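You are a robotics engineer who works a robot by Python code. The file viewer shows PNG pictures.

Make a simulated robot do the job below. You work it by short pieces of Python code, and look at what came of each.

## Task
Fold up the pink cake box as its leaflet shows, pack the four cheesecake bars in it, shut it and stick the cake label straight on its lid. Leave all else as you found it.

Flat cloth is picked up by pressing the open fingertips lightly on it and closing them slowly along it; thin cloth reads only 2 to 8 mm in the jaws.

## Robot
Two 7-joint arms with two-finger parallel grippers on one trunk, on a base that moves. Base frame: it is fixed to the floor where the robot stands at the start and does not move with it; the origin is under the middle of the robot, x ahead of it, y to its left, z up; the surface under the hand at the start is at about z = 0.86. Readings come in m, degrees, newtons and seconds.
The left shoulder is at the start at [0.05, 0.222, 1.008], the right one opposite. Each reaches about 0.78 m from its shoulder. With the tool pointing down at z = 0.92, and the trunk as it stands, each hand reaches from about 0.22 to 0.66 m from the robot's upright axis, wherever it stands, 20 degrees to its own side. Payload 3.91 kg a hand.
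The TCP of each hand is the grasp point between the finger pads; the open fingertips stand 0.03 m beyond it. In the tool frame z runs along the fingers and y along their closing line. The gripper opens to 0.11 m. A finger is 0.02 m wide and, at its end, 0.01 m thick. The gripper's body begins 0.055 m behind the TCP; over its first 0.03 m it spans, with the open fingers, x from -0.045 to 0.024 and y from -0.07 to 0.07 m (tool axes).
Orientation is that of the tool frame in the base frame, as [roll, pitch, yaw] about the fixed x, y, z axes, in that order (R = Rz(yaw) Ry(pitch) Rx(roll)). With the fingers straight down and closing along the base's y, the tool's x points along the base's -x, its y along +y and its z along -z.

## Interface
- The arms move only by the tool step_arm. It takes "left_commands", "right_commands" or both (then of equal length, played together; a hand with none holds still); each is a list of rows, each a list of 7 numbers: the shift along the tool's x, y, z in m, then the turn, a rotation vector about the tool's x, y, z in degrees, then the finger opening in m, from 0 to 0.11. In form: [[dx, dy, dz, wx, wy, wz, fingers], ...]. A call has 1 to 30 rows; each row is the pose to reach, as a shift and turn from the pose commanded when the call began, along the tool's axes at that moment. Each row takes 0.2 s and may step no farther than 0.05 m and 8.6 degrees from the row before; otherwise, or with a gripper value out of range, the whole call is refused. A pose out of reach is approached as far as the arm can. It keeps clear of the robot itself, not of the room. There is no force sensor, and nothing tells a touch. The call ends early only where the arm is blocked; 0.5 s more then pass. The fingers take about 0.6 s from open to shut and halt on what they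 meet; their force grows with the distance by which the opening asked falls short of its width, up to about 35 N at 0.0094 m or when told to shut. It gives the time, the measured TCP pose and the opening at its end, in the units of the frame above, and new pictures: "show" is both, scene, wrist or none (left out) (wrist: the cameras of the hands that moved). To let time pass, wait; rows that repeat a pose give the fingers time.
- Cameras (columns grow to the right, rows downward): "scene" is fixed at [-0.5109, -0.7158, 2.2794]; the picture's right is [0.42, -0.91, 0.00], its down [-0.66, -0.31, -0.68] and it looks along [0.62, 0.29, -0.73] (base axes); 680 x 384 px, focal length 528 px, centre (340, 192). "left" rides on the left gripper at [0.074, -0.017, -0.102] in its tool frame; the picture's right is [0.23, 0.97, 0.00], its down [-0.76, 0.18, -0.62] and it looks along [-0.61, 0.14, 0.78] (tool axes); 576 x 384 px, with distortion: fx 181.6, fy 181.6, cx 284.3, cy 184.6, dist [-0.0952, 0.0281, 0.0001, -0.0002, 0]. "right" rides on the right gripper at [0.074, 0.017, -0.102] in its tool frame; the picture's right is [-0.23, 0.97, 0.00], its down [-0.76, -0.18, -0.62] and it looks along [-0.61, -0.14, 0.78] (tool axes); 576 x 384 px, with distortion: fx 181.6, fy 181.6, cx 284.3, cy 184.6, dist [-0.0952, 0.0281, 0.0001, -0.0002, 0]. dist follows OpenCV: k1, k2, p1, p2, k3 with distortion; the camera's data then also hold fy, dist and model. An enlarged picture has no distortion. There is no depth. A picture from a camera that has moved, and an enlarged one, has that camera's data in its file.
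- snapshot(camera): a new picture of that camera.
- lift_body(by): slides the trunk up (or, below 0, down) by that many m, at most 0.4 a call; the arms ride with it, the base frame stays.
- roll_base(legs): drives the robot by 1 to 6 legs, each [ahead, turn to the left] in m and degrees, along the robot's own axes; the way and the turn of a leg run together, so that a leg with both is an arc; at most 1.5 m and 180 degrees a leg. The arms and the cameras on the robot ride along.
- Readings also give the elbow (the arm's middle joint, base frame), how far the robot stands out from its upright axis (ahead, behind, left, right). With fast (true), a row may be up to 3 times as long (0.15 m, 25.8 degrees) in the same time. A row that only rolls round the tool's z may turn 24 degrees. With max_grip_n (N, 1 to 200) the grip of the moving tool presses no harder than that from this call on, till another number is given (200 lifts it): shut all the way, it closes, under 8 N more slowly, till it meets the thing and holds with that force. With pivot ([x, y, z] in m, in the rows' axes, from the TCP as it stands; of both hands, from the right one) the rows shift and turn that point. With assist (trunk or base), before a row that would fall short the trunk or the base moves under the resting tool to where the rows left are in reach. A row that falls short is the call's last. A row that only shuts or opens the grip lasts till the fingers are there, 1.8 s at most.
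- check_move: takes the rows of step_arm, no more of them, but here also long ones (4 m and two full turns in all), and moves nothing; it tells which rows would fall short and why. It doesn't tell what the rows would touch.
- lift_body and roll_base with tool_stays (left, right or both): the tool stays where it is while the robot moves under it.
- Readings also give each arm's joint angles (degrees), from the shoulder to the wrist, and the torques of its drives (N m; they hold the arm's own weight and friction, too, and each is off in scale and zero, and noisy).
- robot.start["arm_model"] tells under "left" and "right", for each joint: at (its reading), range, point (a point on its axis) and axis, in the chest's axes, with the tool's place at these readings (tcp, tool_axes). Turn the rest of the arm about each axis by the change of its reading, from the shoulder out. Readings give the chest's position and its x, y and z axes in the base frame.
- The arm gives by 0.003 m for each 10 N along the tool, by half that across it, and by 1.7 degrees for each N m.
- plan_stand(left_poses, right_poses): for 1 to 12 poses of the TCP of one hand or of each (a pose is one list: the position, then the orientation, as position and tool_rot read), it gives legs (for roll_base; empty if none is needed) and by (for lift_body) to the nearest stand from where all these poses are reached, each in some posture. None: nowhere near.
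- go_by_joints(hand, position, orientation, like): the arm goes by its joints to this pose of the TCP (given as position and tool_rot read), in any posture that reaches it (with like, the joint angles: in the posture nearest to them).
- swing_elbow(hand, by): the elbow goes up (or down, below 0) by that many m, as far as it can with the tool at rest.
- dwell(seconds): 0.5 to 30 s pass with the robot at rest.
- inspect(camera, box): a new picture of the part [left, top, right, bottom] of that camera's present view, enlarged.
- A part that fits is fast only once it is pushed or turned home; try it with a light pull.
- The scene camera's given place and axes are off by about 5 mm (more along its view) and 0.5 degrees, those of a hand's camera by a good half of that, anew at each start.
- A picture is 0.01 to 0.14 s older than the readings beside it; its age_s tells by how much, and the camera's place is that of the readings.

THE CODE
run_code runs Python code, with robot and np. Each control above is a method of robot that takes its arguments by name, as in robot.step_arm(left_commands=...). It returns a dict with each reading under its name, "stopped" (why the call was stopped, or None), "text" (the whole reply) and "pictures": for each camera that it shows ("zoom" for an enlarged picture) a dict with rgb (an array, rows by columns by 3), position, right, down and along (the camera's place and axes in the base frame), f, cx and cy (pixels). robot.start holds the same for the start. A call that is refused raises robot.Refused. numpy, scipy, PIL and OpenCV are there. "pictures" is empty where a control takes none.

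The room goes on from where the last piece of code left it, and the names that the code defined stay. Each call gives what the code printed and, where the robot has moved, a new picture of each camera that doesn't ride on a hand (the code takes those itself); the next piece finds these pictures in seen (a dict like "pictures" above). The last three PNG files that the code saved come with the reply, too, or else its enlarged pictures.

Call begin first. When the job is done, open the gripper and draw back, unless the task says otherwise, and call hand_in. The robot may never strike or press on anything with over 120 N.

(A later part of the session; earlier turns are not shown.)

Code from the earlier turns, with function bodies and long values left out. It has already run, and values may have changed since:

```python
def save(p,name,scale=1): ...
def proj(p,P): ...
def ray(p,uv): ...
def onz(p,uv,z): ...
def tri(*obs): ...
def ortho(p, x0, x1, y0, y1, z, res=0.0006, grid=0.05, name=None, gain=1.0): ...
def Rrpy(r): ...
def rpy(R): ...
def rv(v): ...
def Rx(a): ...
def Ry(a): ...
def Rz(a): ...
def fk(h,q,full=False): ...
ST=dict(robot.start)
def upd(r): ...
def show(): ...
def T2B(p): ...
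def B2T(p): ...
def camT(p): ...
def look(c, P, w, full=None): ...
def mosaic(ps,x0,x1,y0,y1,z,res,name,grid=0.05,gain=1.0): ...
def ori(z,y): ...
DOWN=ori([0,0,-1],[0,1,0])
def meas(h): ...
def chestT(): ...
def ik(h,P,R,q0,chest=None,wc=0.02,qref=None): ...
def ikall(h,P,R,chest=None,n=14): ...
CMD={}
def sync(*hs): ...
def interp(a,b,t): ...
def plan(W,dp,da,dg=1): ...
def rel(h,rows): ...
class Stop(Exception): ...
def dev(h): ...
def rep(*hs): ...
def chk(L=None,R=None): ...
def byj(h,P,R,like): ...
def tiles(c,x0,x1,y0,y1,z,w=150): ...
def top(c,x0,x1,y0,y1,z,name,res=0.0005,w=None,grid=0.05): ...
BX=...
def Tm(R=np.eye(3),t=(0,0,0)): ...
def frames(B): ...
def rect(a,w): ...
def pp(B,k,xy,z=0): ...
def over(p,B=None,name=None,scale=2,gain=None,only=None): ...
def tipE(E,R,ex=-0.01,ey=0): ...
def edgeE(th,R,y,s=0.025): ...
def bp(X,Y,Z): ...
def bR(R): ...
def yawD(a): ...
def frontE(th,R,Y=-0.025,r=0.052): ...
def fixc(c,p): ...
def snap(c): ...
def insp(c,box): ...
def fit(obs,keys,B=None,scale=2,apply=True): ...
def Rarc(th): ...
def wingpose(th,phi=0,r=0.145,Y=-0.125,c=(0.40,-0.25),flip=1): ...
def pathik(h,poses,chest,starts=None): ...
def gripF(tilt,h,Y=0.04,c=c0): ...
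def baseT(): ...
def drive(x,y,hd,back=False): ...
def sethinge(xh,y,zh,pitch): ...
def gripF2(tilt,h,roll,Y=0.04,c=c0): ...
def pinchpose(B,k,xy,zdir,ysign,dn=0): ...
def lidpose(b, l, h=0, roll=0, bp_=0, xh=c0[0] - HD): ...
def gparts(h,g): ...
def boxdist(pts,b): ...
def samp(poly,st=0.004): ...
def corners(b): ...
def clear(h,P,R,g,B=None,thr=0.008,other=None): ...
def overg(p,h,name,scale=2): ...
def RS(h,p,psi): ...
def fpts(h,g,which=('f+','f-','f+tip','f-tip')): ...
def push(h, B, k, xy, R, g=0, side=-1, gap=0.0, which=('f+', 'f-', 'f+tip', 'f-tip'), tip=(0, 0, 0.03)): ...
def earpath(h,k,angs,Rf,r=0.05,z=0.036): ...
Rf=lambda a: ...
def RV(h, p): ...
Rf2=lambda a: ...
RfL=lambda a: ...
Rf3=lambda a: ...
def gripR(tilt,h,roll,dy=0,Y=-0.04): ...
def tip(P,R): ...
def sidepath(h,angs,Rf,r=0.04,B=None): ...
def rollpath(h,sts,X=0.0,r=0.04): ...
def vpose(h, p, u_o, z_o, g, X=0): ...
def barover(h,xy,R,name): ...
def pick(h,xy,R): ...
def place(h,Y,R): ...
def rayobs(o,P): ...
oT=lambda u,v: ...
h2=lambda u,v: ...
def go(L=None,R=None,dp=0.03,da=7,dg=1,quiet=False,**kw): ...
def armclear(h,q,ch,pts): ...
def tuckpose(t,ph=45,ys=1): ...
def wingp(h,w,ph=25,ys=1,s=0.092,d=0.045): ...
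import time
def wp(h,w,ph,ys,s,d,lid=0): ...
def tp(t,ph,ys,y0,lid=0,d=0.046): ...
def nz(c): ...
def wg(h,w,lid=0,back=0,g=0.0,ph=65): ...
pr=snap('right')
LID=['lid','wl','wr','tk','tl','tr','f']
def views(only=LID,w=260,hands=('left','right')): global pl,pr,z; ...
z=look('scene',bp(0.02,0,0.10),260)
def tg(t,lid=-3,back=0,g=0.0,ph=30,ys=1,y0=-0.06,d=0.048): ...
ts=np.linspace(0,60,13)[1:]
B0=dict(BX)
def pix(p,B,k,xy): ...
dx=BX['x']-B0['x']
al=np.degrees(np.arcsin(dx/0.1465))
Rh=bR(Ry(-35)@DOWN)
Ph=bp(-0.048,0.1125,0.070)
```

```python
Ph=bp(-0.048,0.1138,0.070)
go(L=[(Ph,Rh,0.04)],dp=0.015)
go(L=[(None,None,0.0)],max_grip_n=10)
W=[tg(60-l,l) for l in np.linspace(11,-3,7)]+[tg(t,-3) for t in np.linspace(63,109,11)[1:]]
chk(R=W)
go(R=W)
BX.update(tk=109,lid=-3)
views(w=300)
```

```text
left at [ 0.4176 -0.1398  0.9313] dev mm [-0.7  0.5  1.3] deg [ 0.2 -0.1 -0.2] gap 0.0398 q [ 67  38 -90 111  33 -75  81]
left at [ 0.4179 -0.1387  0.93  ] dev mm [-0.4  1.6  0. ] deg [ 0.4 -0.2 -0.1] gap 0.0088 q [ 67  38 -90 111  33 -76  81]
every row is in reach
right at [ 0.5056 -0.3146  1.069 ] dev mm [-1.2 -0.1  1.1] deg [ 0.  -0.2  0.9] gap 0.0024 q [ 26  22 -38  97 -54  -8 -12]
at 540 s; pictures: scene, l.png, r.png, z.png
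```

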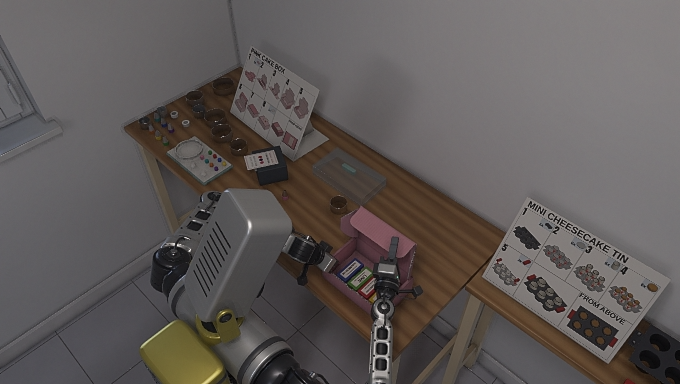

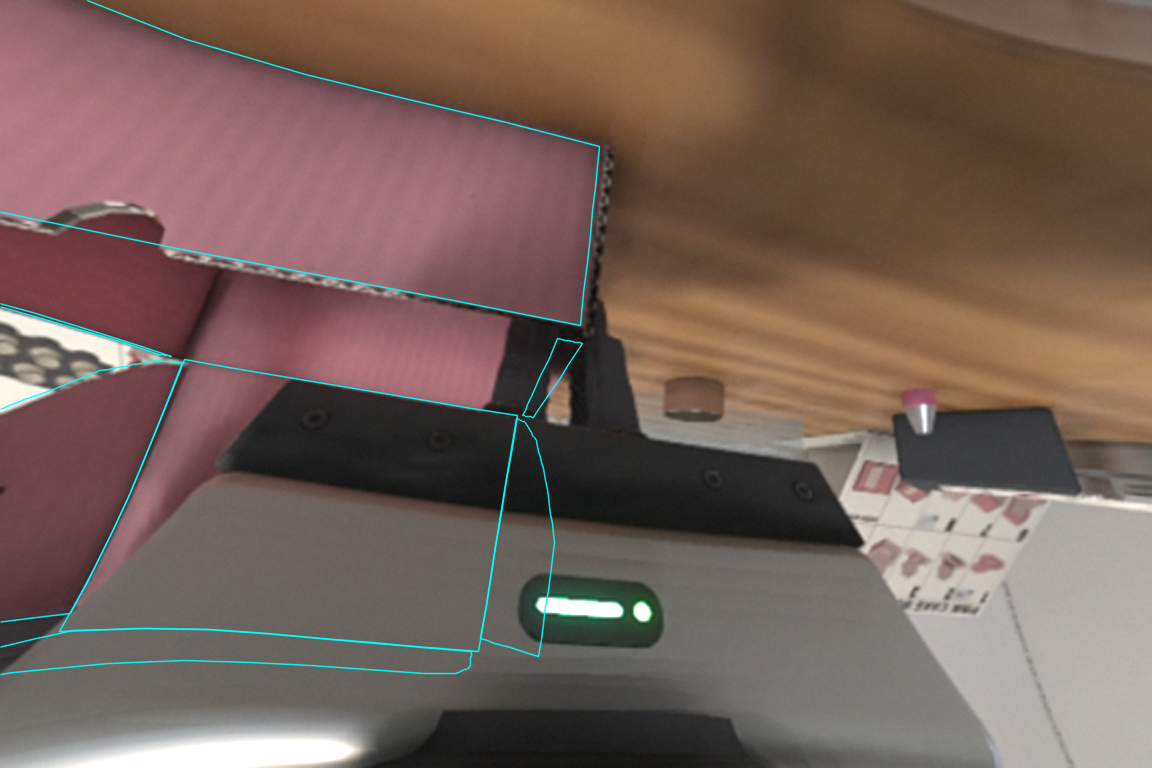

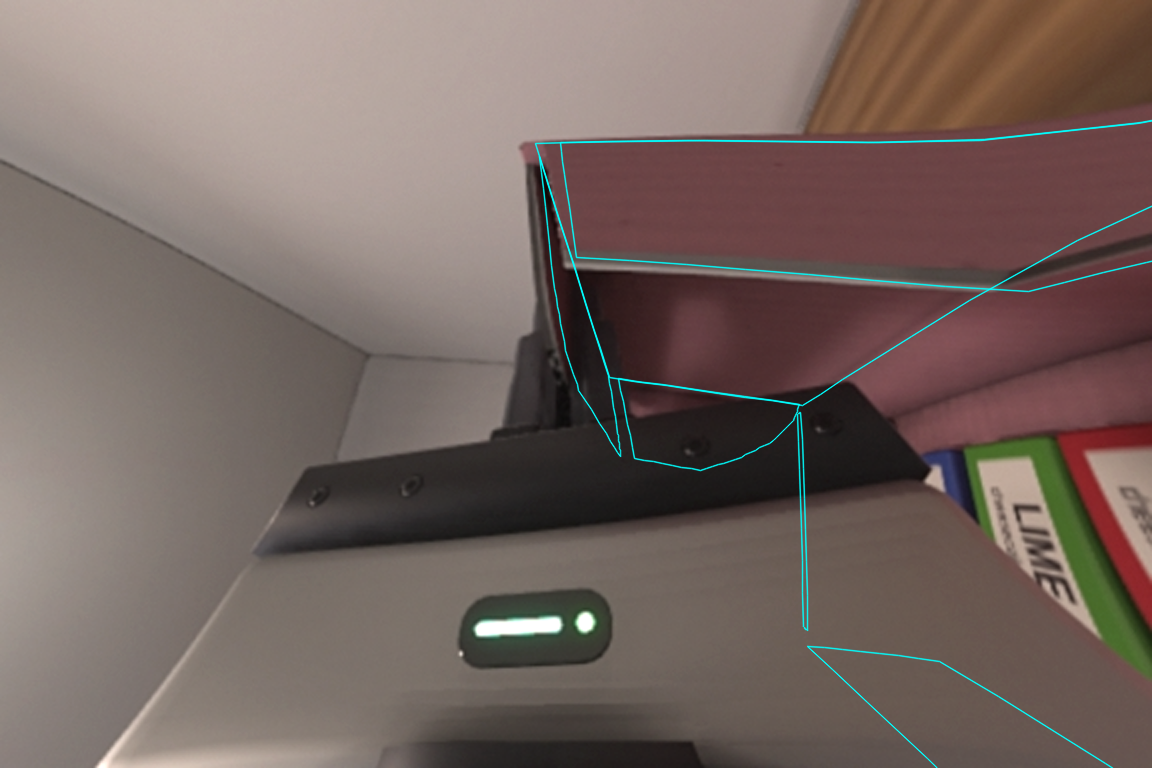

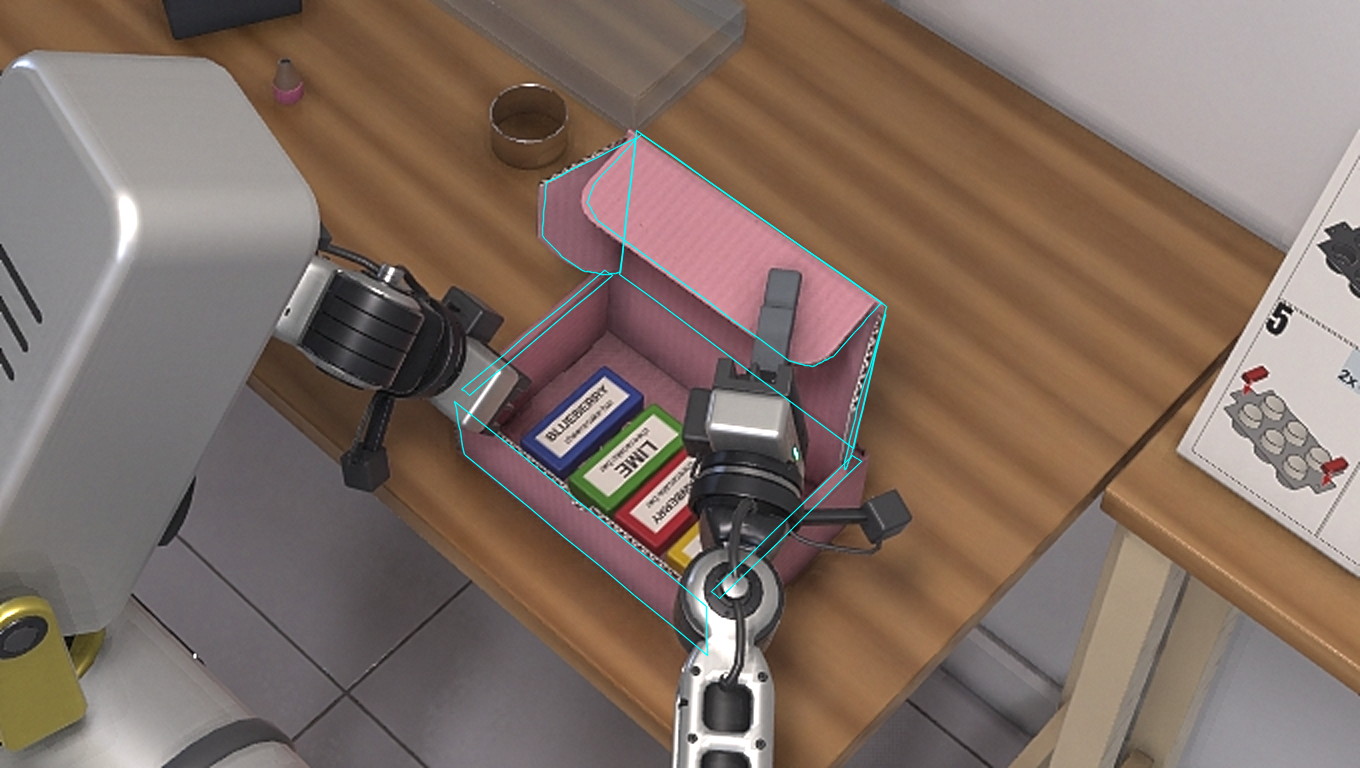

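```python
go(R=[tg(t,-3) for t in np.linspace(109,68,8)[1:]],quiet=True)
go(R=[(None,None,0.03)],quiet=True)
go(R=[tg(68,-3,back=0.075,g=0.03)])
go(L=[(None,None,0.04)],quiet=True)
go(L=[(Ph-0.08*Rh[:,2],Rh,0.04),(Ph-0.08*Rh[:,2]+[0,0.10,0.06],Rh,0.04)])
BX.update(tk=67,lid=-3)
views(w=300,only=LID+['sl','sr','b'])
```

```text
right at [ 0.4521 -0.3529  1.1293] dev mm [ 0.2 -1.1 -0.8] deg [0.2 0.  0.2] gap 0.0307 q [ 71  52 -73 122  34 -46 -24]
left at [ 0.3713 -0.0403  1.0555] dev mm [-1.2 -0.1 -0. ] deg [-0.1  0.1 -0.2] gap 0.0399 q [ 78  63 -79 132  54 -80  69]
at 546 s; pictures: scene, l.png, r.png, z.png
```

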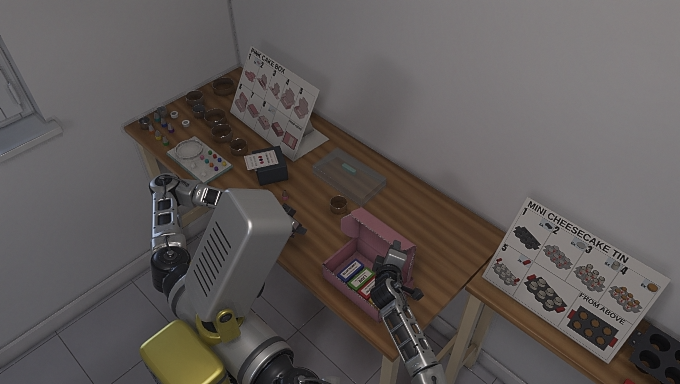

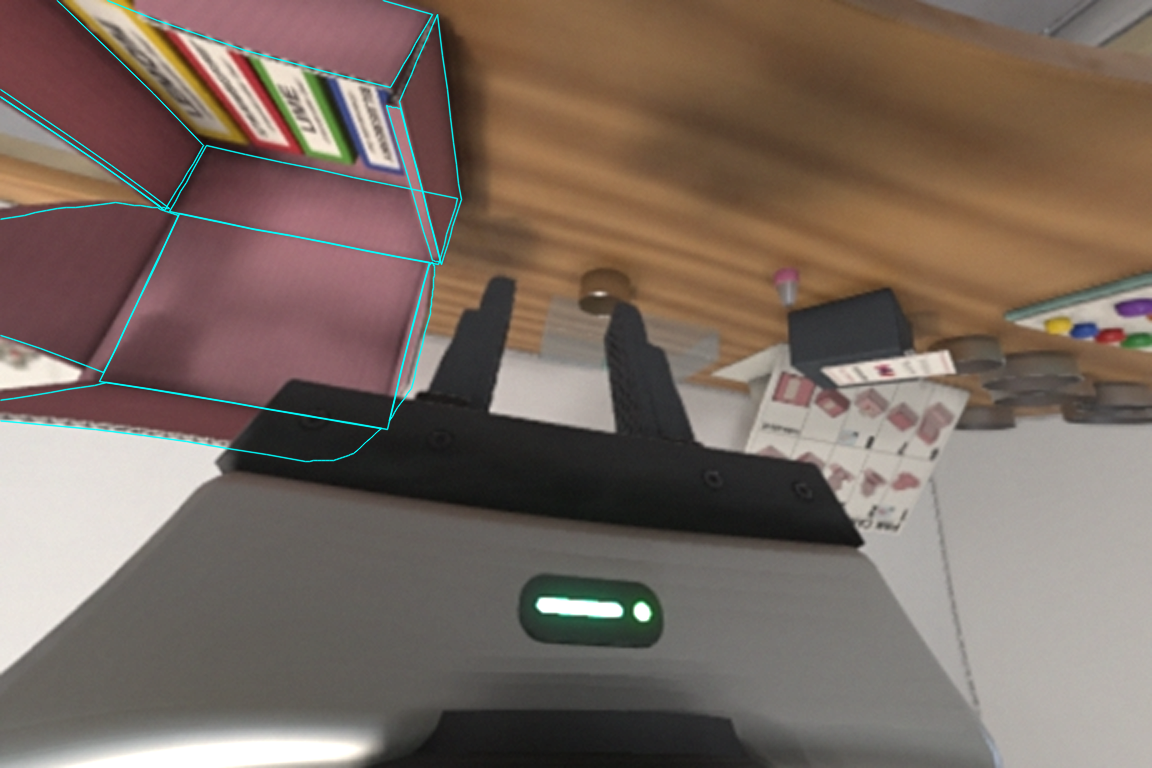

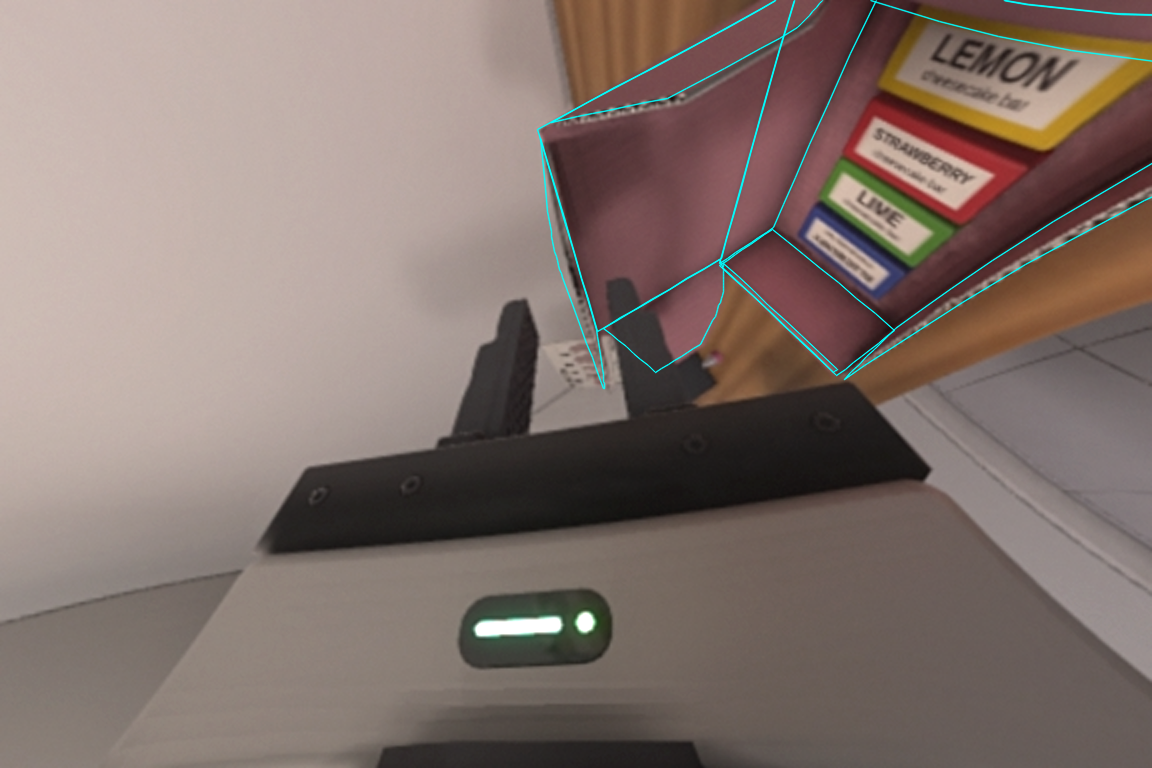

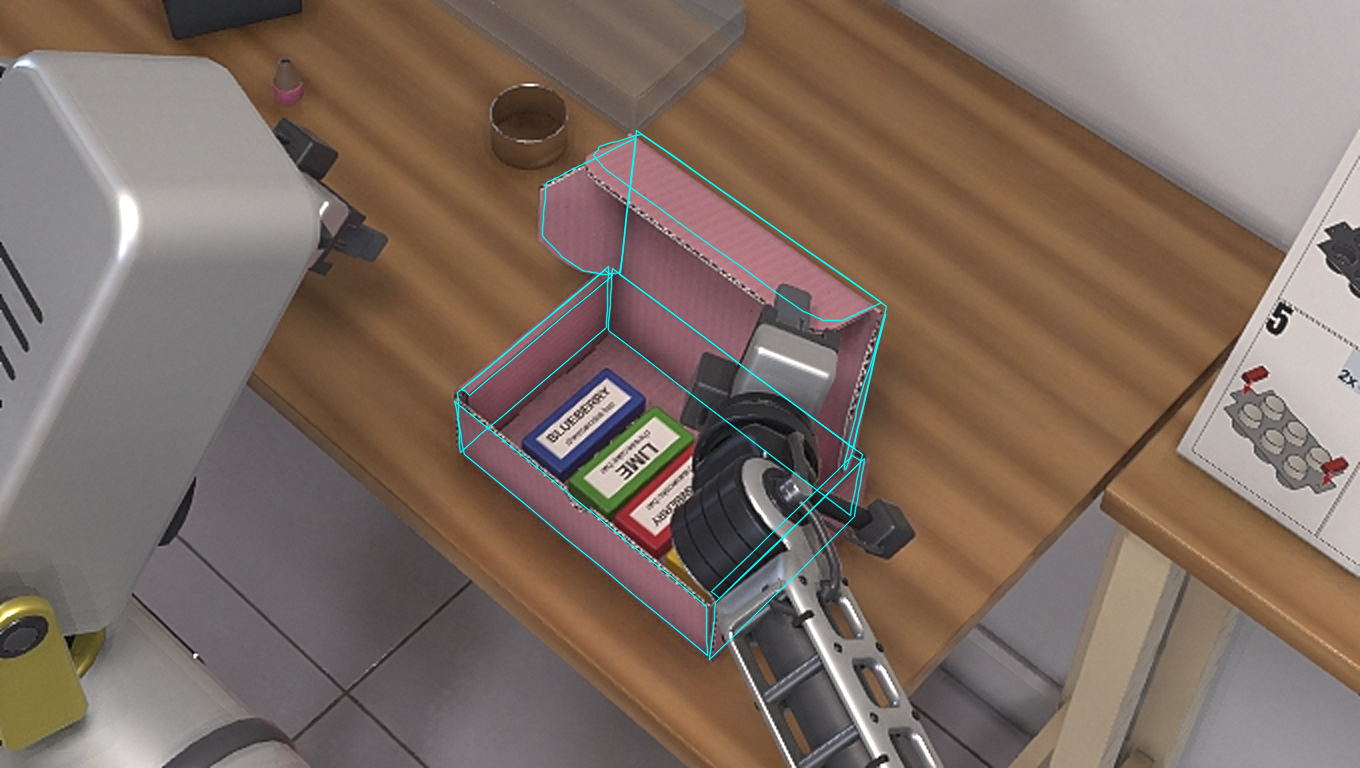

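```python
BX.update(tk=73,lid=-2.5,y=-0.2535)
def tipc(g,sg): # corners of a finger tip's end face, tool frame
    return np.array([[x,sg*y,0.03] for x in(-.0105,.0105) for y in(g/2,g/2+0.0105)])
def vw(h,lid,w=100,out=0.0,p=30,psi=-22,s0=0.112,b=0.043,g=0.05,bk=0.003):
    # hand fixed in the lid's frame; one finger behind the lid, the other on the wing
    Bref=dict(BX,yaw=0,b=90,lid=0,wl=w,wr=w);F=frames(Bref);k='w'+h[0];sg=1 if h=='right' else -1
    R=RS(h,p,psi); fb=1 if R[0,1]>0 else -1     # fb: the finger that is further back (+X)
    cw=tipc(g,-fb)@R.T; cb=tipc(g,fb)@R.T
    n=F[k][:3,2]; i=np.argmax(cw@n)
    P=(F[k]@[b,sg*s0,-0.0015,1])[:3]-cw[i]
    gapb=(P+cb)[:,0].min()-(F['lid'][0,3]+0.0015); a=0.1065-abs((P+cb)[np.argmin(cb[:,0]),1]-BX['y'])
    P=P+[0,-sg*out,0]
    M=frames(dict(BX,lid=lid))['lid']@np.linalg.inv(F['lid'])
    vw.info=(round(gapb,4),round(a,4))
    return (M@[*P,1])[:3],M[:3,:3]@R,g
for g in (0.046,0.048,0.05): vw('right',0,g=g);print(g,vw.info)
t0=time.time()
ch=chestT()
for bx in (0.0,0.05,0.09):
  c2=(np.array([bx,ch[0][1],ch[0][2]]),ch[1])
  for p in (20,35):
    ps=[vw('right',l,p=p,out=o)[:2] for l,o in ((-2,0.06),(-2,0),(15,0),(30,0),(45,0),(58,0))]
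    q,e,m,el=ik('right',*ps[0],np.array([76,40,-72,81,105,-82,-50.]),c2)
    m,qs=pathik('right',ps,c2,starts=[(q,m,el)])
    print(bx,p,round(m),round(e,4),qs[0].round(0),qs[-1].round(0))
for l in (-2,30,50,58,62):
    print(l,clear('right',*vw('right',l,p=30),dict(BX,lid=l,wr=100,wl=100),thr=0.012))
print(time.time()-t0)
```

```text
0.046 (np.float64(-0.0015), np.float64(0.0232))
0.048 (np.float64(0.0004), np.float64(0.024))
0.05 (np.float64(0.0023), np.float64(0.0247))
0.0 20 -791 0.0256 [  79.   11.  -19.    2.   82. -115.   68.] [ 170.  -23.  -12.    2.   88. -109. -172.]
0.0 35 10 0.0 [  74.   26.  -60.   38.  119. -105.   86.] [ 29.  50. -39. 114.  82. -51.  79.]
0.05 20 12 0.0 [  58.   34.  -47.   56.  127. -103.   92.] [ 18.  46. -26. 112.  98. -63.  63.]
0.05 35 18 0.0 [ 67.  39. -59.  64. 124. -97.  96.] [ 23.  57. -38. 125.  79. -46.  85.]
0.09 20 17 0.0 [ 51.  41. -43.  71. 129. -98.  97.] [ 10.  50. -23. 121.  97. -60.  65.]
0.09 35 11 0.0 [ 62.  46. -57.  79. 125. -93. 101.] [ 16.  63. -37. 133.  74. -42.  89.]
-2 {'f+tip:lid': 2, 'f+:lid': 11, 'f+tip:wr': 11, 'f+:wr': 11, 'f-tip:wr': 1}
30 {'f+tip:lid': 2, 'f+:lid': 11, 'f+tip:wr': 11, 'f+:wr': 11, 'f-tip:wr': 1}
50 {'f+tip:lid': 2, 'f+:lid': 11, 'f+tip:wr': 11, 'f+:wr': 11, 'f-tip:wr': 1}
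58 {'f+tip:lid': 2, 'f+:lid': 11, 'f+tip:wr': 11, 'f+:wr': 11, 'f-tip:wr': 1, 'f-tip:sr': 10, 'f-tip:tr': 10, 'f-tip:ir': 10}
62 {'f-tip:fr': 6, 'f+tip:lid': 2, 'f+:lid': 11, 'f+tip:wr': 11, 'f+:wr': 11, 'f-tip:wr': 1, 'f-tip:sr': 3, 'f-tip:tr': 2, 'f-tip:ir': 4}
2.2619965076446533
at 546 s; pictures: none, as the robot has not moved
```

```python
def vt(h,lid,t=104,out=0.0,y0=-0.03,a=0.035,b=0.045,tilt=0,ys=1,up=0.0,g=None):
    # lid frame: x=s, y=box Y, z=inner normal
    tr=np.radians(t);A=np.array([0.1465-a,y0,-0.0015]);C=np.array([0.1465+b*np.cos(tr)+0.0015*np.sin(tr),y0,b*np.sin(tr)])
    u=(C-A)/np.linalg.norm(C-A);g0=np.linalg.norm(C-A);g=g or g0;zt=np.array([-u[2],0,u[0]])
    zt=zt*np.cos(np.radians(tilt))+np.array([0,1,0])*np.sin(np.radians(tilt))
    R=ori(zt,ys*u);P=A+u*g/2-zt*(0.03+0.0105*abs(np.tan(np.radians(tilt))))+[out,0,-up]
    M=frames(dict(BX,lid=lid))['lid']
    return (M@[*P,1])[:3],M[:3,:3]@R,g
t0=time.time()
for ys in (1,-1): print(ys,vt('right',58,ys=ys)[1].round(2).tolist(),vt('right',58,ys=ys)[0].round(3),vt('right',58)[2])
stop=(bp(0.0766+0.0015+0.0115+0.001,0.0,0.062),bR(DOWN),0.10)
for bx in (0.0,0.03,0.05):
  c2=(np.array([bx,ch[0][1],ch[0][2]]),ch[1])
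  for ys in (1,-1):
   for tilt in (0,20):
    ps=[vt('right',l,out=o,up=u,ys=ys,tilt=tilt)[:2] for l,o,u in ((58,0.04,0.05),(58,0.026,0),(58,0,0),(70,0,0),(70,0.015,0))]
    q,e,m,el=ik('right',*ps[0],np.array([70,50,-70,125,60,-70,0+ys*90.]),c2)
    m,qs=pathik('right',ps,c2,starts=[(q,m,el)])
    print(bx,ys,tilt,round(m),round(e,4),qs[0].round(0),qs[-1].round(0))
  q,e,m,el=ik('left',*stop[:2],np.array([82,24,-83,90,84,-96,86.]),c2);print(' stop',q.round(0),round(m),round(e,4))
for ys in (1,-1):
  for l in (58,70): print(ys,l,clear('right',*vt('right',l,ys=ys,tilt=20),dict(BX,lid=l,wr=91,wl=91,tk=104),thr=0.012,other=stop))
print(clear('left',*stop,dict(BX,lid=55,wr=91,wl=91),thr=0.02))
print(time.time()-t0)
```

```text
1 [[-0.0, -0.89, 0.46], [-1.0, 0.0, -0.0], [0.0, -0.46, -0.89]] [ 0.413 -0.283  1.011] 0.051898901613822275
-1 [[0.0, 0.89, 0.46], [1.0, -0.0, -0.0], [0.0, 0.46, -0.89]] [ 0.413 -0.283  1.011] 0.051898901613822275
0.0 1 0 19 0.0 [ 105.   20. -101.  118.   73.  -82.   10.] [  89.   17. -109.  125.   42.  -90.   25.]
0.0 1 20 11 0.0 [ 88.  37. -86. 126.  64. -73.  -2.] [ 58.  37. -81. 133.  25. -78.  -4.]
0.0 -1 0 5 0.0 [ 115.   18. -110.  118.   78.  -73. -167.] [ 107.    8. -123.  125.   50.  -76. -142.]
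0.0 -1 20 1 0.0 [ 120.   32. -118.  126.   71.  -47. -171.] [ 105.   26. -127.  133.   27.  -59. -143.]
 stop [ 75.  -2. -84.  41.  76. -83.  44.] 21 0.0
0.03 1 0 15 0.0 [ 108.   19. -102.  123.   75.  -83.   16.] [  94.   13. -113.  129.   44.  -91.   33.]
0.03 1 20 6 0.0 [ 90.  38. -87. 132.  63. -74.   4.] [ 57.  37. -84. 138.  22. -82.  -0.]
0.03 -1 0 10 0.0 [ 117.   17. -109.  123.   78.  -74. -162.] [ 107.    6. -123.  129.   50.  -80. -136.]
0.03 -1 20 6 0.0 [ 120.   32. -117.  132.   68.  -50. -164.] [ 102.   26. -126.  138.   25.  -65. -141.]
 stop [ 76.   4. -88.  56.  78. -83.  53.] 27 0.0
0.05 1 0 12 0.0 [ 110.   18. -103.  127.   76.  -83.   21.] [  96.   10. -116.  132.   46.  -92.   40.]
0.05 1 20 3 0.0 [ 92.  37. -89. 136.  63. -75.   8.] [ 56.  36. -86. 141.  19. -85.   2.]
0.05 -1 0 12 0.0 [ 117.   16. -109.  127.   79.  -75. -158.] [ 107.    4. -123.  132.   51.  -82. -132.]
0.05 -1 20 3 0.0 [ 120.   32. -116.  136.   67.  -53. -160.] [ 101.   25. -126.  141.   24.  -70. -139.]
 stop [ 76.   7. -90.  64.  78. -83.  58.] 30 0.0
1 58 {'f-tip:lid': 0, 'f+tip:tk': 0, 'f-tip:OTHER cam': 7, 'f-:OTHER cam': 7}
1 70 {'f+tip:f': 6, 'f-tip:lid': 0, 'f+tip:tk': 0}
-1 58 {'f+tip:lid': 0, 'f-tip:tk': 0, 'f+tip:OTHER cam': 7, 'f+:OTHER cam': 7}
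-1 70 {'f-tip:f': 6, 'f+tip:lid': 0, 'f-tip:tk': 0}
{'f+tip:b': 2, 'f+:b': 1, 'f-tip:b': 2, 'f-:b': 1, 'f+tip:lid': 14, 'f+:lid': 1, 'f-tip:lid': 14, 'f-:lid': 1, 'cam:lid': 17}
3.545619487762451
at 546 s; pictures: none, as the robot has not moved
```

```python
Rw=[([0.40,-0.42,1.15],None,0.05),([0.38,-0.50,1.12],DOWN,0.05),([0.41,-0.50,1.10],RS('right',50,0),0.05)]
Lw=[([0.37,-0.01,1.10],None,0.05),([0.38,-0.01,1.12],DOWN,0.05),([0.41,-0.01,1.10],RS('left',50,0),0.05)]
r=chk(L=Lw,R=Rw)
if 'every row is in reach' in r['text']:
    go(L=Lw,R=Rw,max_grip_n=200)
    r=upd(robot.roll_base(legs=[[0.098,0]]));sync();print(r['stopped'],baseT(),chestT()[0]);rep()
    views(w=300,only=LID+['sl','sr','b'])
```

```text
right hand would fall short: row 3 (row 3: joint 7 at its end (1 is at the shoulder); short by 0.009 m and 69.0 degrees; another posture of the arm reaches the last pose; with assist the robot looks for a place from which the rows are in reach)
at 546 s; pictures: scene
```

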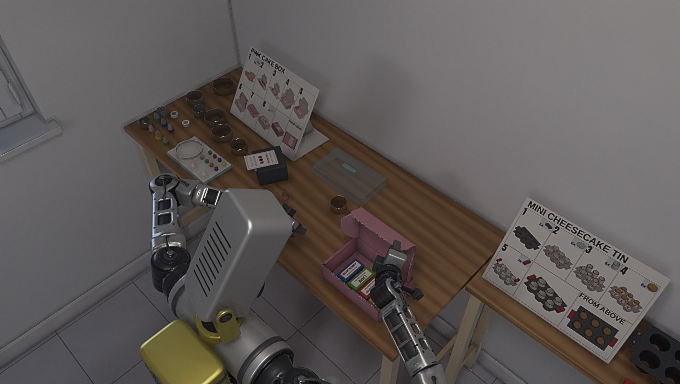

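```python
am=robot.start['arm_model']
for h in ('left','right'):
    a=am[h]; js=a['joints'] if isinstance(a,dict) and 'joints' in a else a
    try: print(h,[j['range'] for j in js])
    except Exception as e: print(a)
print(RS('right',50,0).round(2),RS('left',50,0).round(2),vw('right',0,p=35)[1].round(2),vw('left',0,p=35)[1].round(2))
```

```text
{'at': [114.59, 18.12, -73.53, 83.3, 112.65, -115.17, 73.82], 'range': [[-66.0, 170.0], [-23.0, 147.0], [-147.0, 147.0], [2.0, 144.0], [-164.0, 164.0], [-115.0, 115.0], [-172.0, 172.0]], 'point': [[0.05, 0.1578, 0.0], [0.05, 0.2222, 0.0], [0.1272, 0.25, 0.0353], [0.3103, 0.2966, 0.1253], [0.3504, 0.2248, 0.1715], [0.4, 0.0546, 0.2548], [0.3999, 0.0546, 0.1998]], 'axis': [[0.0, -1.0, 0.0], [-0.4161, 0.0, 0.9093], [-0.8642, -0.311, -0.3954], [0.4792, -0.2694, -0.8354], [-0.2531, 0.8689, -0.4254], [-0.9602, -0.2794, 0.0004], [0.0004, 0.0002, 1.0]], 'slides': [False, False, False, False, False, False, False], 'tcp': [0.3999, 0.0546, 0.0648], 'tool_axes': [[-1.0, -0.0008, 0.0004], [-0.0008, 1.0, -0.0002], [-0.0004, -0.0002, -1.0]]}
{'at': [-15.98, 142.19, 45.55, 78.12, -41.08, 112.27, -152.6], 'range': [[-66.0, 170.0], [-23.0, 147.0], [-147.0, 147.0], [2.0, 144.0], [-164.0, 164.0], [-115.0, 115.0], [-172.0, 172.0]], 'point': [[0.05, -0.1578, 0.0], [0.05, -0.2222, 0.0], [0.0694, -0.277, 0.0678], [0.1306, -0.3934, 0.2306], [0.2073, -0.3685, 0.2795], [0.3682, -0.2851, 0.3538], [0.3682, -0.285, 0.2988]], 'axis': [[0.0, -1.0, 0.0], [-0.9614, 0.0, 0.2753], [0.2175, -0.613, 0.7595], [-0.5681, 0.5533, 0.6092], [0.8215, 0.4257, 0.3794], [-0.4607, 0.8875, 0.0017], [-0.0004, 0.0016, -1.0]], 'slides': [False, False, False, False, False, False, False], 'tcp': [0.3681, -0.2848, 0.1638], 'tool_axes': [[-1.0, -0.0006, 0.0004], [-0.0006, 1.0, 0.0016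], [-0.0004, 0.0016, -1.0]]}
[[ 0.    1.    0.  ]
 [ 0.77 -0.    0.64]
 [ 0.64  0.   -0.77]] [[ 0.   -1.    0.  ]
 [-0.77  0.   -0.64]
 [ 0.64  0.   -0.77]] [[-0.19  0.93 -0.32]
 [ 0.53  0.37  0.76]
 [ 0.82 -0.02 -0.57]] [[-0.2  -0.93 -0.32]
 [-0.53  0.38 -0.76]
 [ 0.82  0.02 -0.57]]
at 546 s; pictures: none, as the robot has not moved
```

```python
go(L=Lw[:2],R=Rw[:2],max_grip_n=200)
chk(L=Lw[2:],R=Rw[2:])
for h,W in(('left',Lw),('right',Rw)):
    q=np.array(ST[h+'_joints'] if h+'_joints' in ST else [0]*7,float)
print([k for k in ST if 'joint' in k])
```

```text
left at [ 0.3796 -0.0099  1.1196] dev mm [-0.4  0.1 -0.4] deg [ 0.2 -0.2 -0.1] gap 0.0501 q [  89   53  -75  102   92 -104   49]
right at [ 0.3798 -0.4997  1.1185] dev mm [-0.2  0.3 -1.5] deg [ 0.2  0.3 -0.4] gap 0.0504 q [  86   51  -71  102   91 -106   51]
every row is in reach
['left_joint angles', 'left_joint torques', 'right_joint angles', 'right_joint torques', "left joints allow a turn about the tool's z of", "right joints allow a turn about the tool's z of"]
at 551 s; pictures: scene
```

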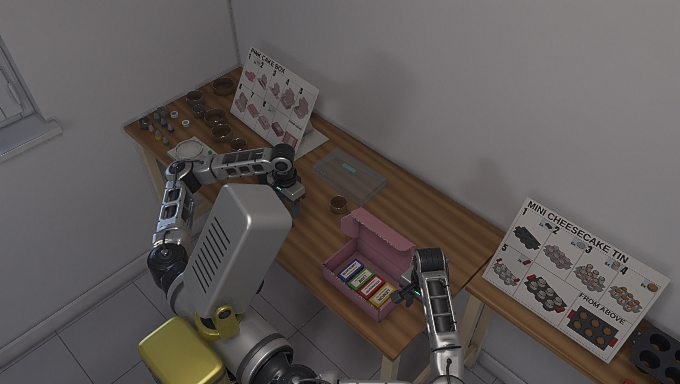

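```python
go(L=Lw[2:],R=Rw[2:])
r=upd(robot.roll_base(legs=[[0.098,0]]));sync();print(r['stopped'],baseT(),chestT()[0]);rep()
PW=dict(p=38,psi=-20)
for g in (0.048,0.05): vw('right',0,g=g,**PW);print(g,vw.info)
seq=[(-2.5,0.07),(-2.5,0.03),(-2.5,0),(15,0),(30,0),(45,0),(58,0)]
chk(L=[vw('left',l,out=o,**PW) for l,o in seq],R=[vw('right',l,out=o,**PW) for l,o in seq])
views(w=300,only=LID+['sl','sr','b'])
```

```text
left at [ 0.4095 -0.0089  1.1006] dev mm [-0.5  1.1  0.6] deg [ 0.1 -0.  -0. ] gap 0.0501 q [ 77  61 -69  88 119 -81 115]
right at [ 0.4104 -0.5016  1.0997] dev mm [ 0.4 -1.6 -0.3] deg [-0.1  0.  -0.1] gap 0.0504 q [ 75  60 -67  89 118 -81 117]
None (np.float64(0.04020312222130474), np.float64(-0.2606075381942334), 0.25) [ 0.0402 -0.2606  1.2351]
left at [ 0.513  -0.0101  1.0983] dev mm [0. 0. 0.] deg [0. 0. 0.] gap 0.0501 q [ 77  61 -70  88 119 -81 115]
right at [ 0.5118 -0.5002  1.0973] dev mm [0. 0. 0.] deg [0. 0. 0.] gap 0.0504 q [ 75  60 -68  89 118 -81 117]
0.048 (np.float64(0.001), np.float64(0.0224))
0.05 (np.float64(0.0029), np.float64(0.0231))
every row is in reach
at 555 s; pictures: scene, l.png, r.png, z.png
```

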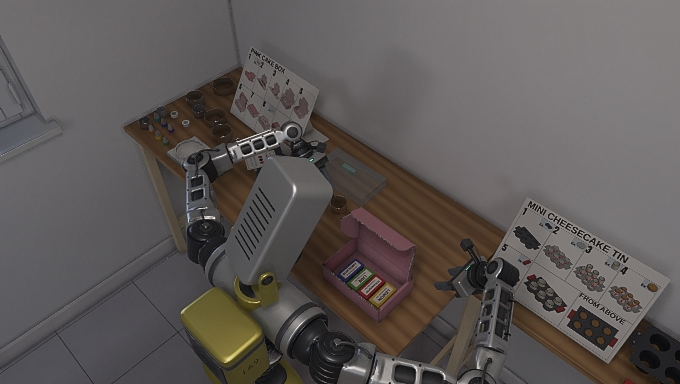

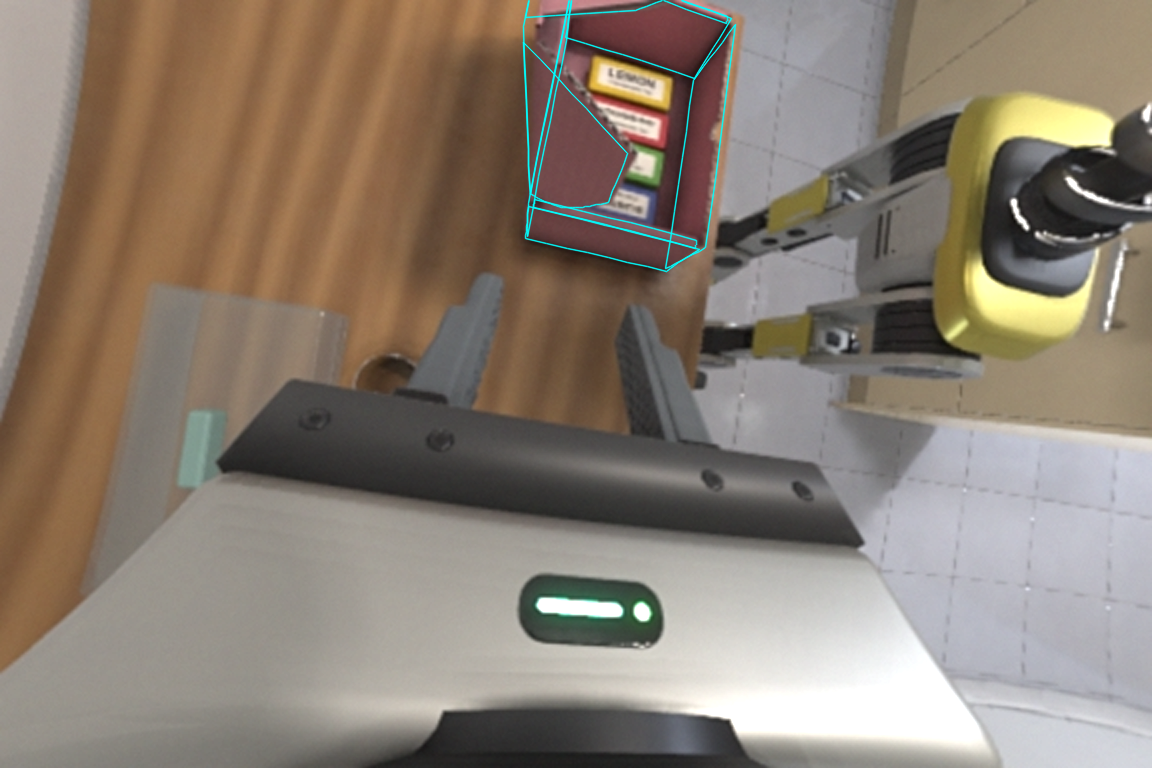

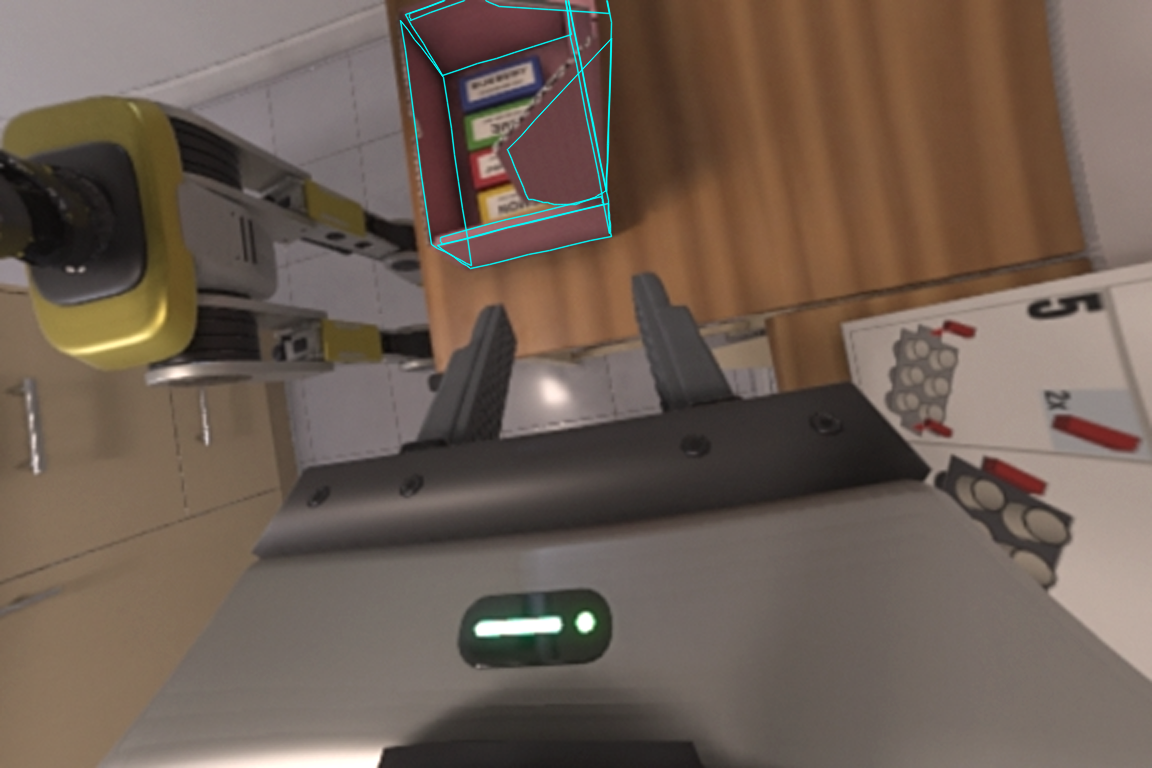

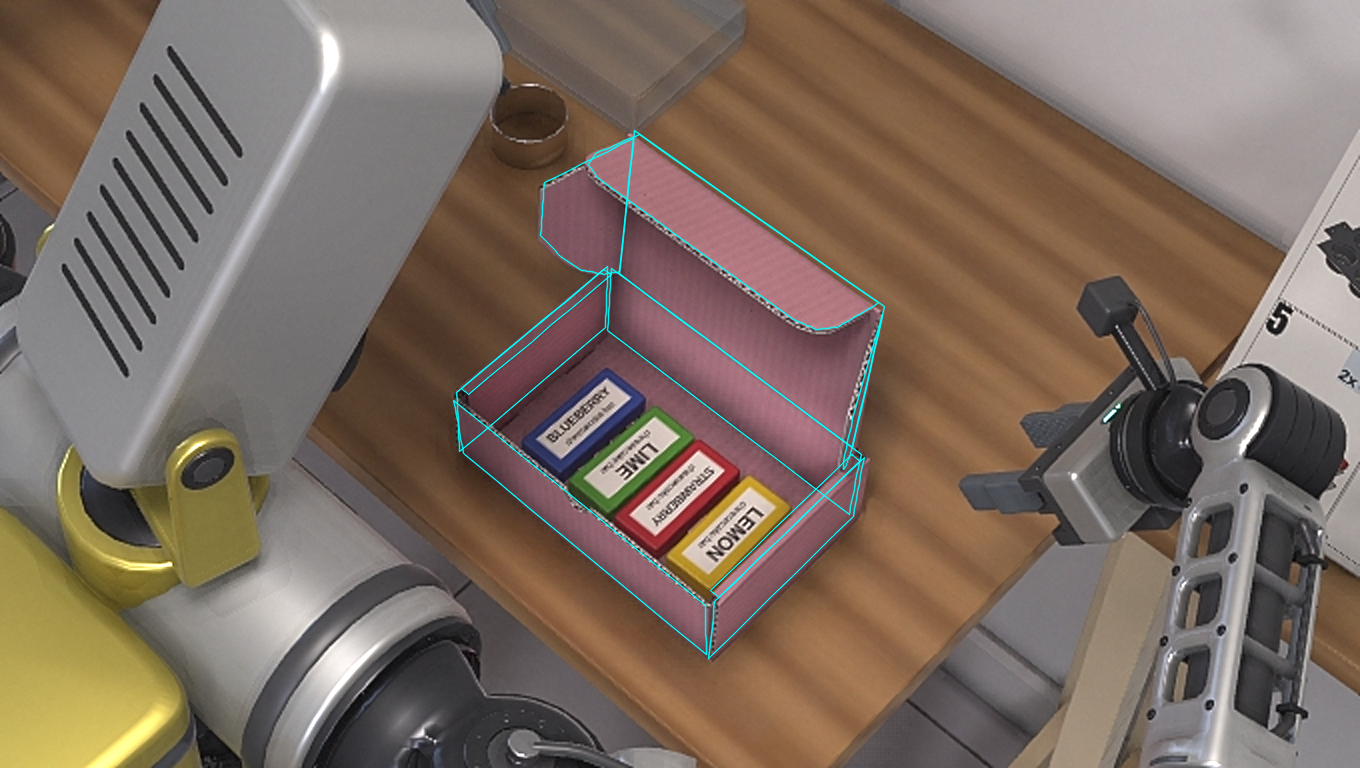

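```python
BX.update(lid=0.0,x=0.4650,wl=67,wr=68)
go(L=[vw('left',0,out=0.07,**PW),vw('left',0,out=0.035,**PW)],R=[vw('right',0,out=0.07,**PW),vw('right',0,out=0.035,**PW)])
views(w=300,only=LID+['sl','sr','b'])
```

```text
left at [ 0.5323 -0.0986  1.0586] dev mm [-3.9 -0.1  2.3] deg [ 0.1 -0.1  0. ] gap 0.0501 q [ 72  40 -69  67 126 -90  95]
right at [ 0.5338 -0.4086  1.059 ] dev mm [-1.3  0.4  2.7] deg [0.  0.1 0.1] gap 0.0504 q [ 70  39 -67  68 124 -89  97]
at 557 s; pictures: scene, l.png, r.png, z.png
```

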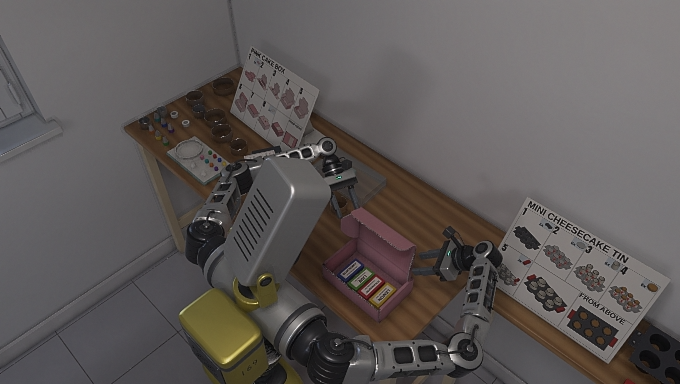

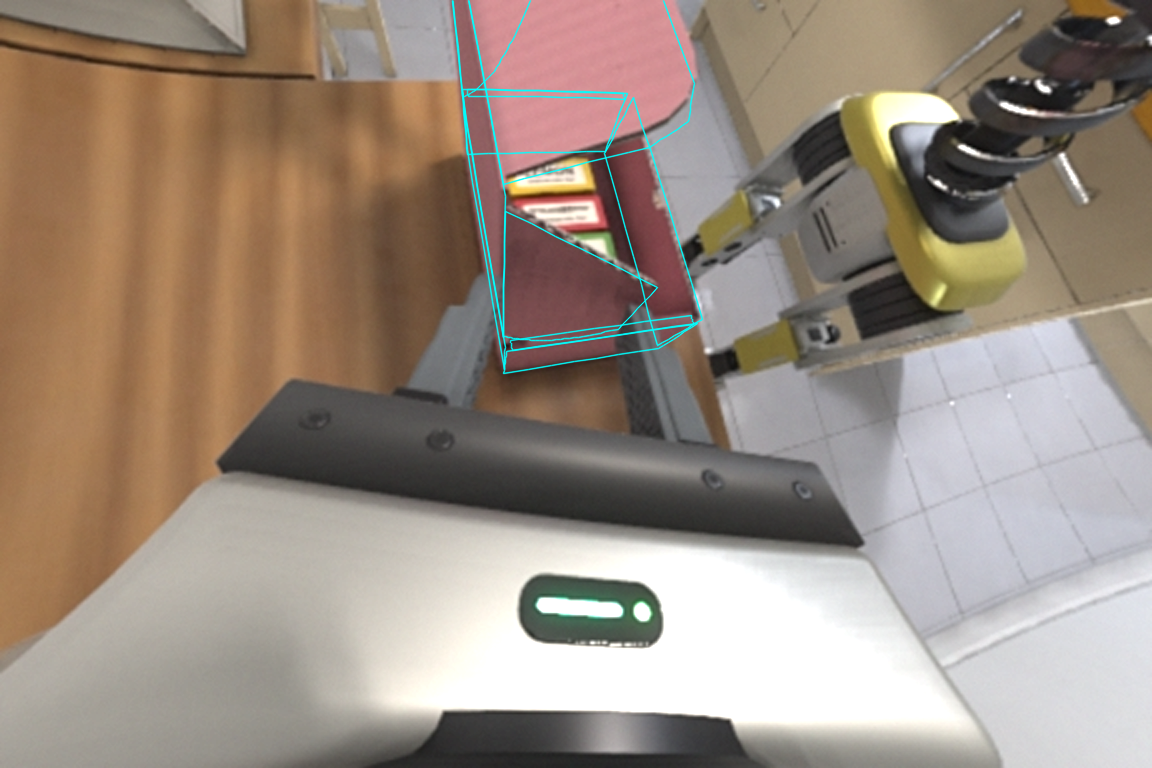

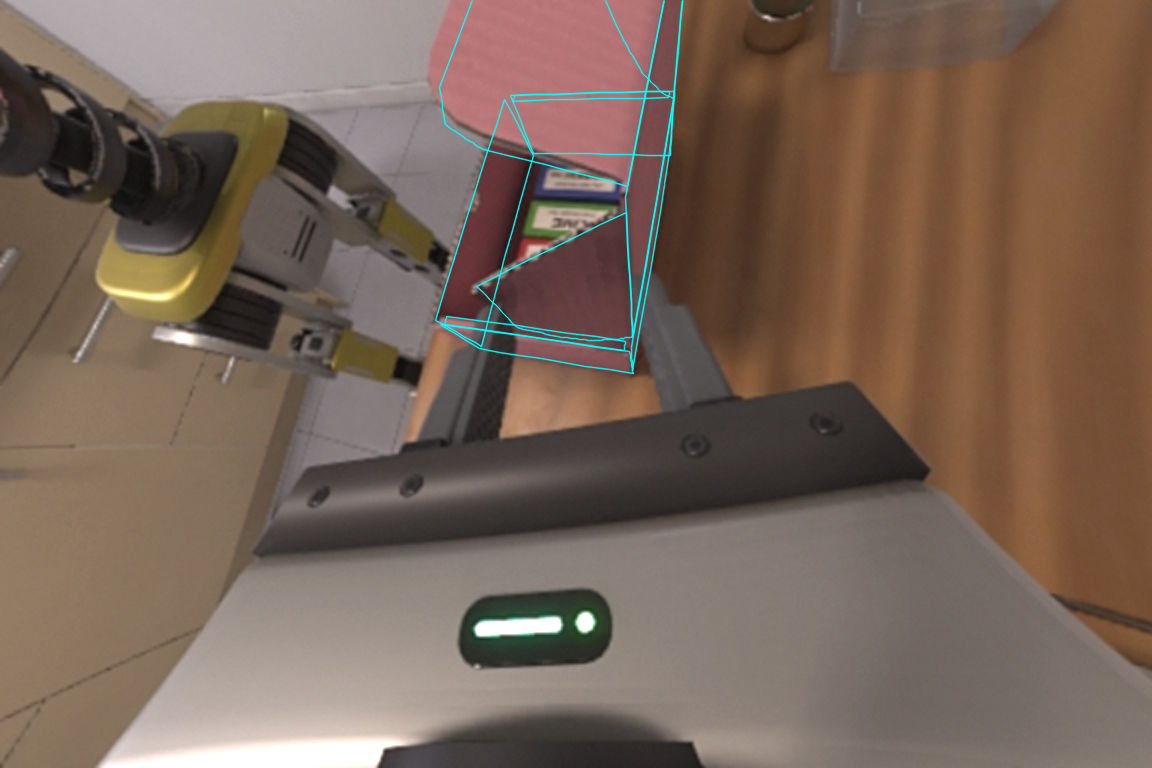

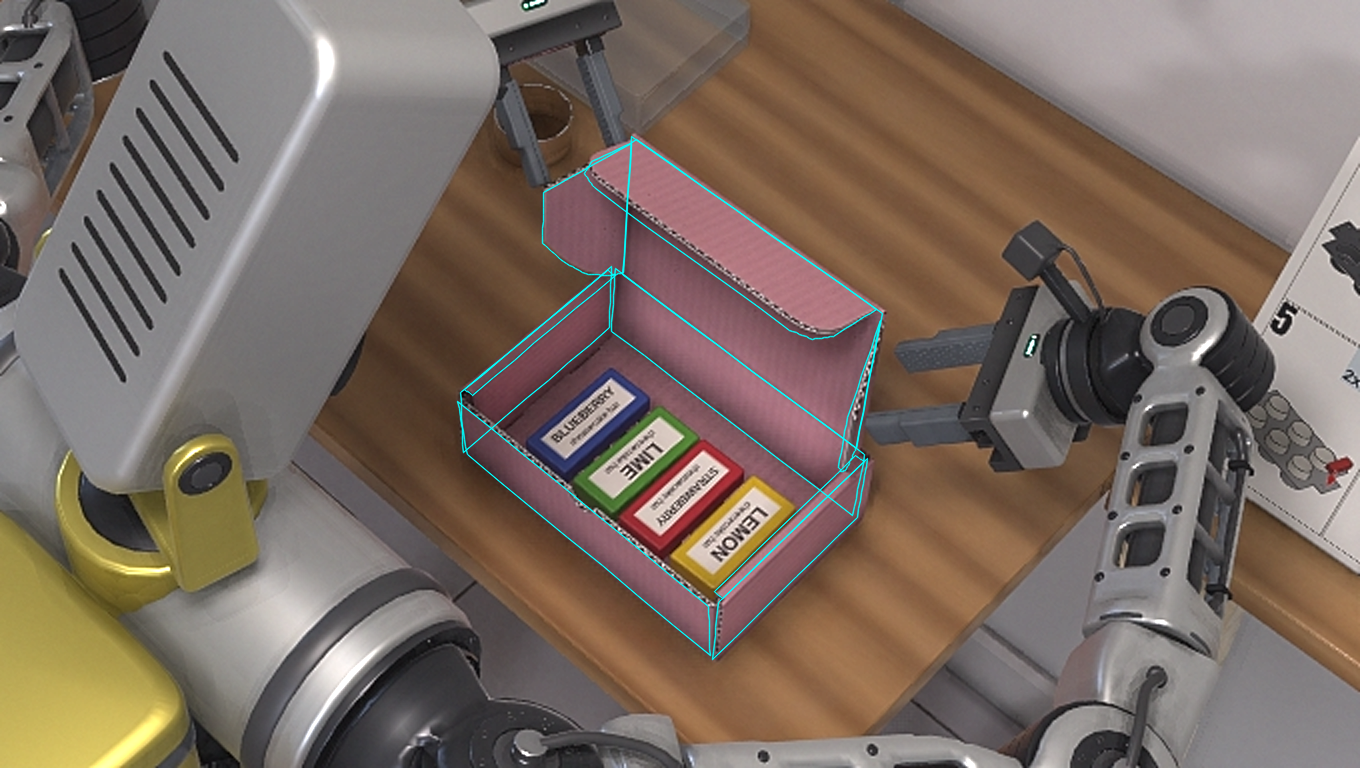

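```python
def both(lid,out=0,g=0.049,**k): return dict(L=[vw('left',lid,out=out,g=g,**PW,**k)],R=[vw('right',lid,out=out,g=g,**PW,**k)])
go(**both(0,0.035,0.058))
upd(robot.dwell(seconds=0.5));rep()
go(**both(0,0.0,0.058),dp=0.006)
go(**both(0,0.0,0.050),dp=0.006)
BX.update(wl=100,wr=100)
views(w=300,only=LID+['sl','sr','b'])
```

```text
left at [ 0.5364 -0.0996  1.0585] dev mm [-3.5  0.3  2.2] deg [ 0.1 -0.1  0. ] gap 0.0581 q [ 72  39 -69  66 126 -90  95]
right at [ 0.5377 -0.4081  1.0592] dev mm [-1.1 -0.5  2.9] deg [0.  0.1 0.1] gap 0.0575 q [ 71  38 -67  66 124 -89  97]
left at [ 0.5364 -0.0997  1.0585] dev mm [-3.5  0.2  2.2] deg [ 0.1 -0.1  0. ] gap 0.0581 q [ 72  39 -69  66 126 -90  95]
right at [ 0.5378 -0.4082  1.0593] dev mm [-1.1 -0.6  3. ] deg [0.  0.1 0.1] gap 0.0575 q [ 71  38 -67  66 124 -89  97]
left at [ 0.5371 -0.1328  1.0587] dev mm [-2.7  2.1  2.4] deg [ 0.2 -0.1 -0.3] gap 0.0581 q [ 73  36 -71  67 126 -86  98]
right at [ 0.5381 -0.3718  1.0592] dev mm [-0.9  0.9  2.9] deg [0.  0.1 0.2] gap 0.058 q [ 72  35 -69  68 124 -86 100]
left at [ 0.5328 -0.1329  1.0598] dev mm [-3.2  0.6  3.5] deg [ 0.2 -0.2 -0.2] gap 0.0502 q [ 73  37 -70  68 126 -86  98]
right at [ 0.5337 -0.374   1.0591] dev mm [-1.4  0.   2.8] deg [-0.1  0.1  0.2] gap 0.0498 q [ 72  36 -69  69 124 -86 100]
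at 561 s; pictures: scene, l.png, r.png, z.png
```

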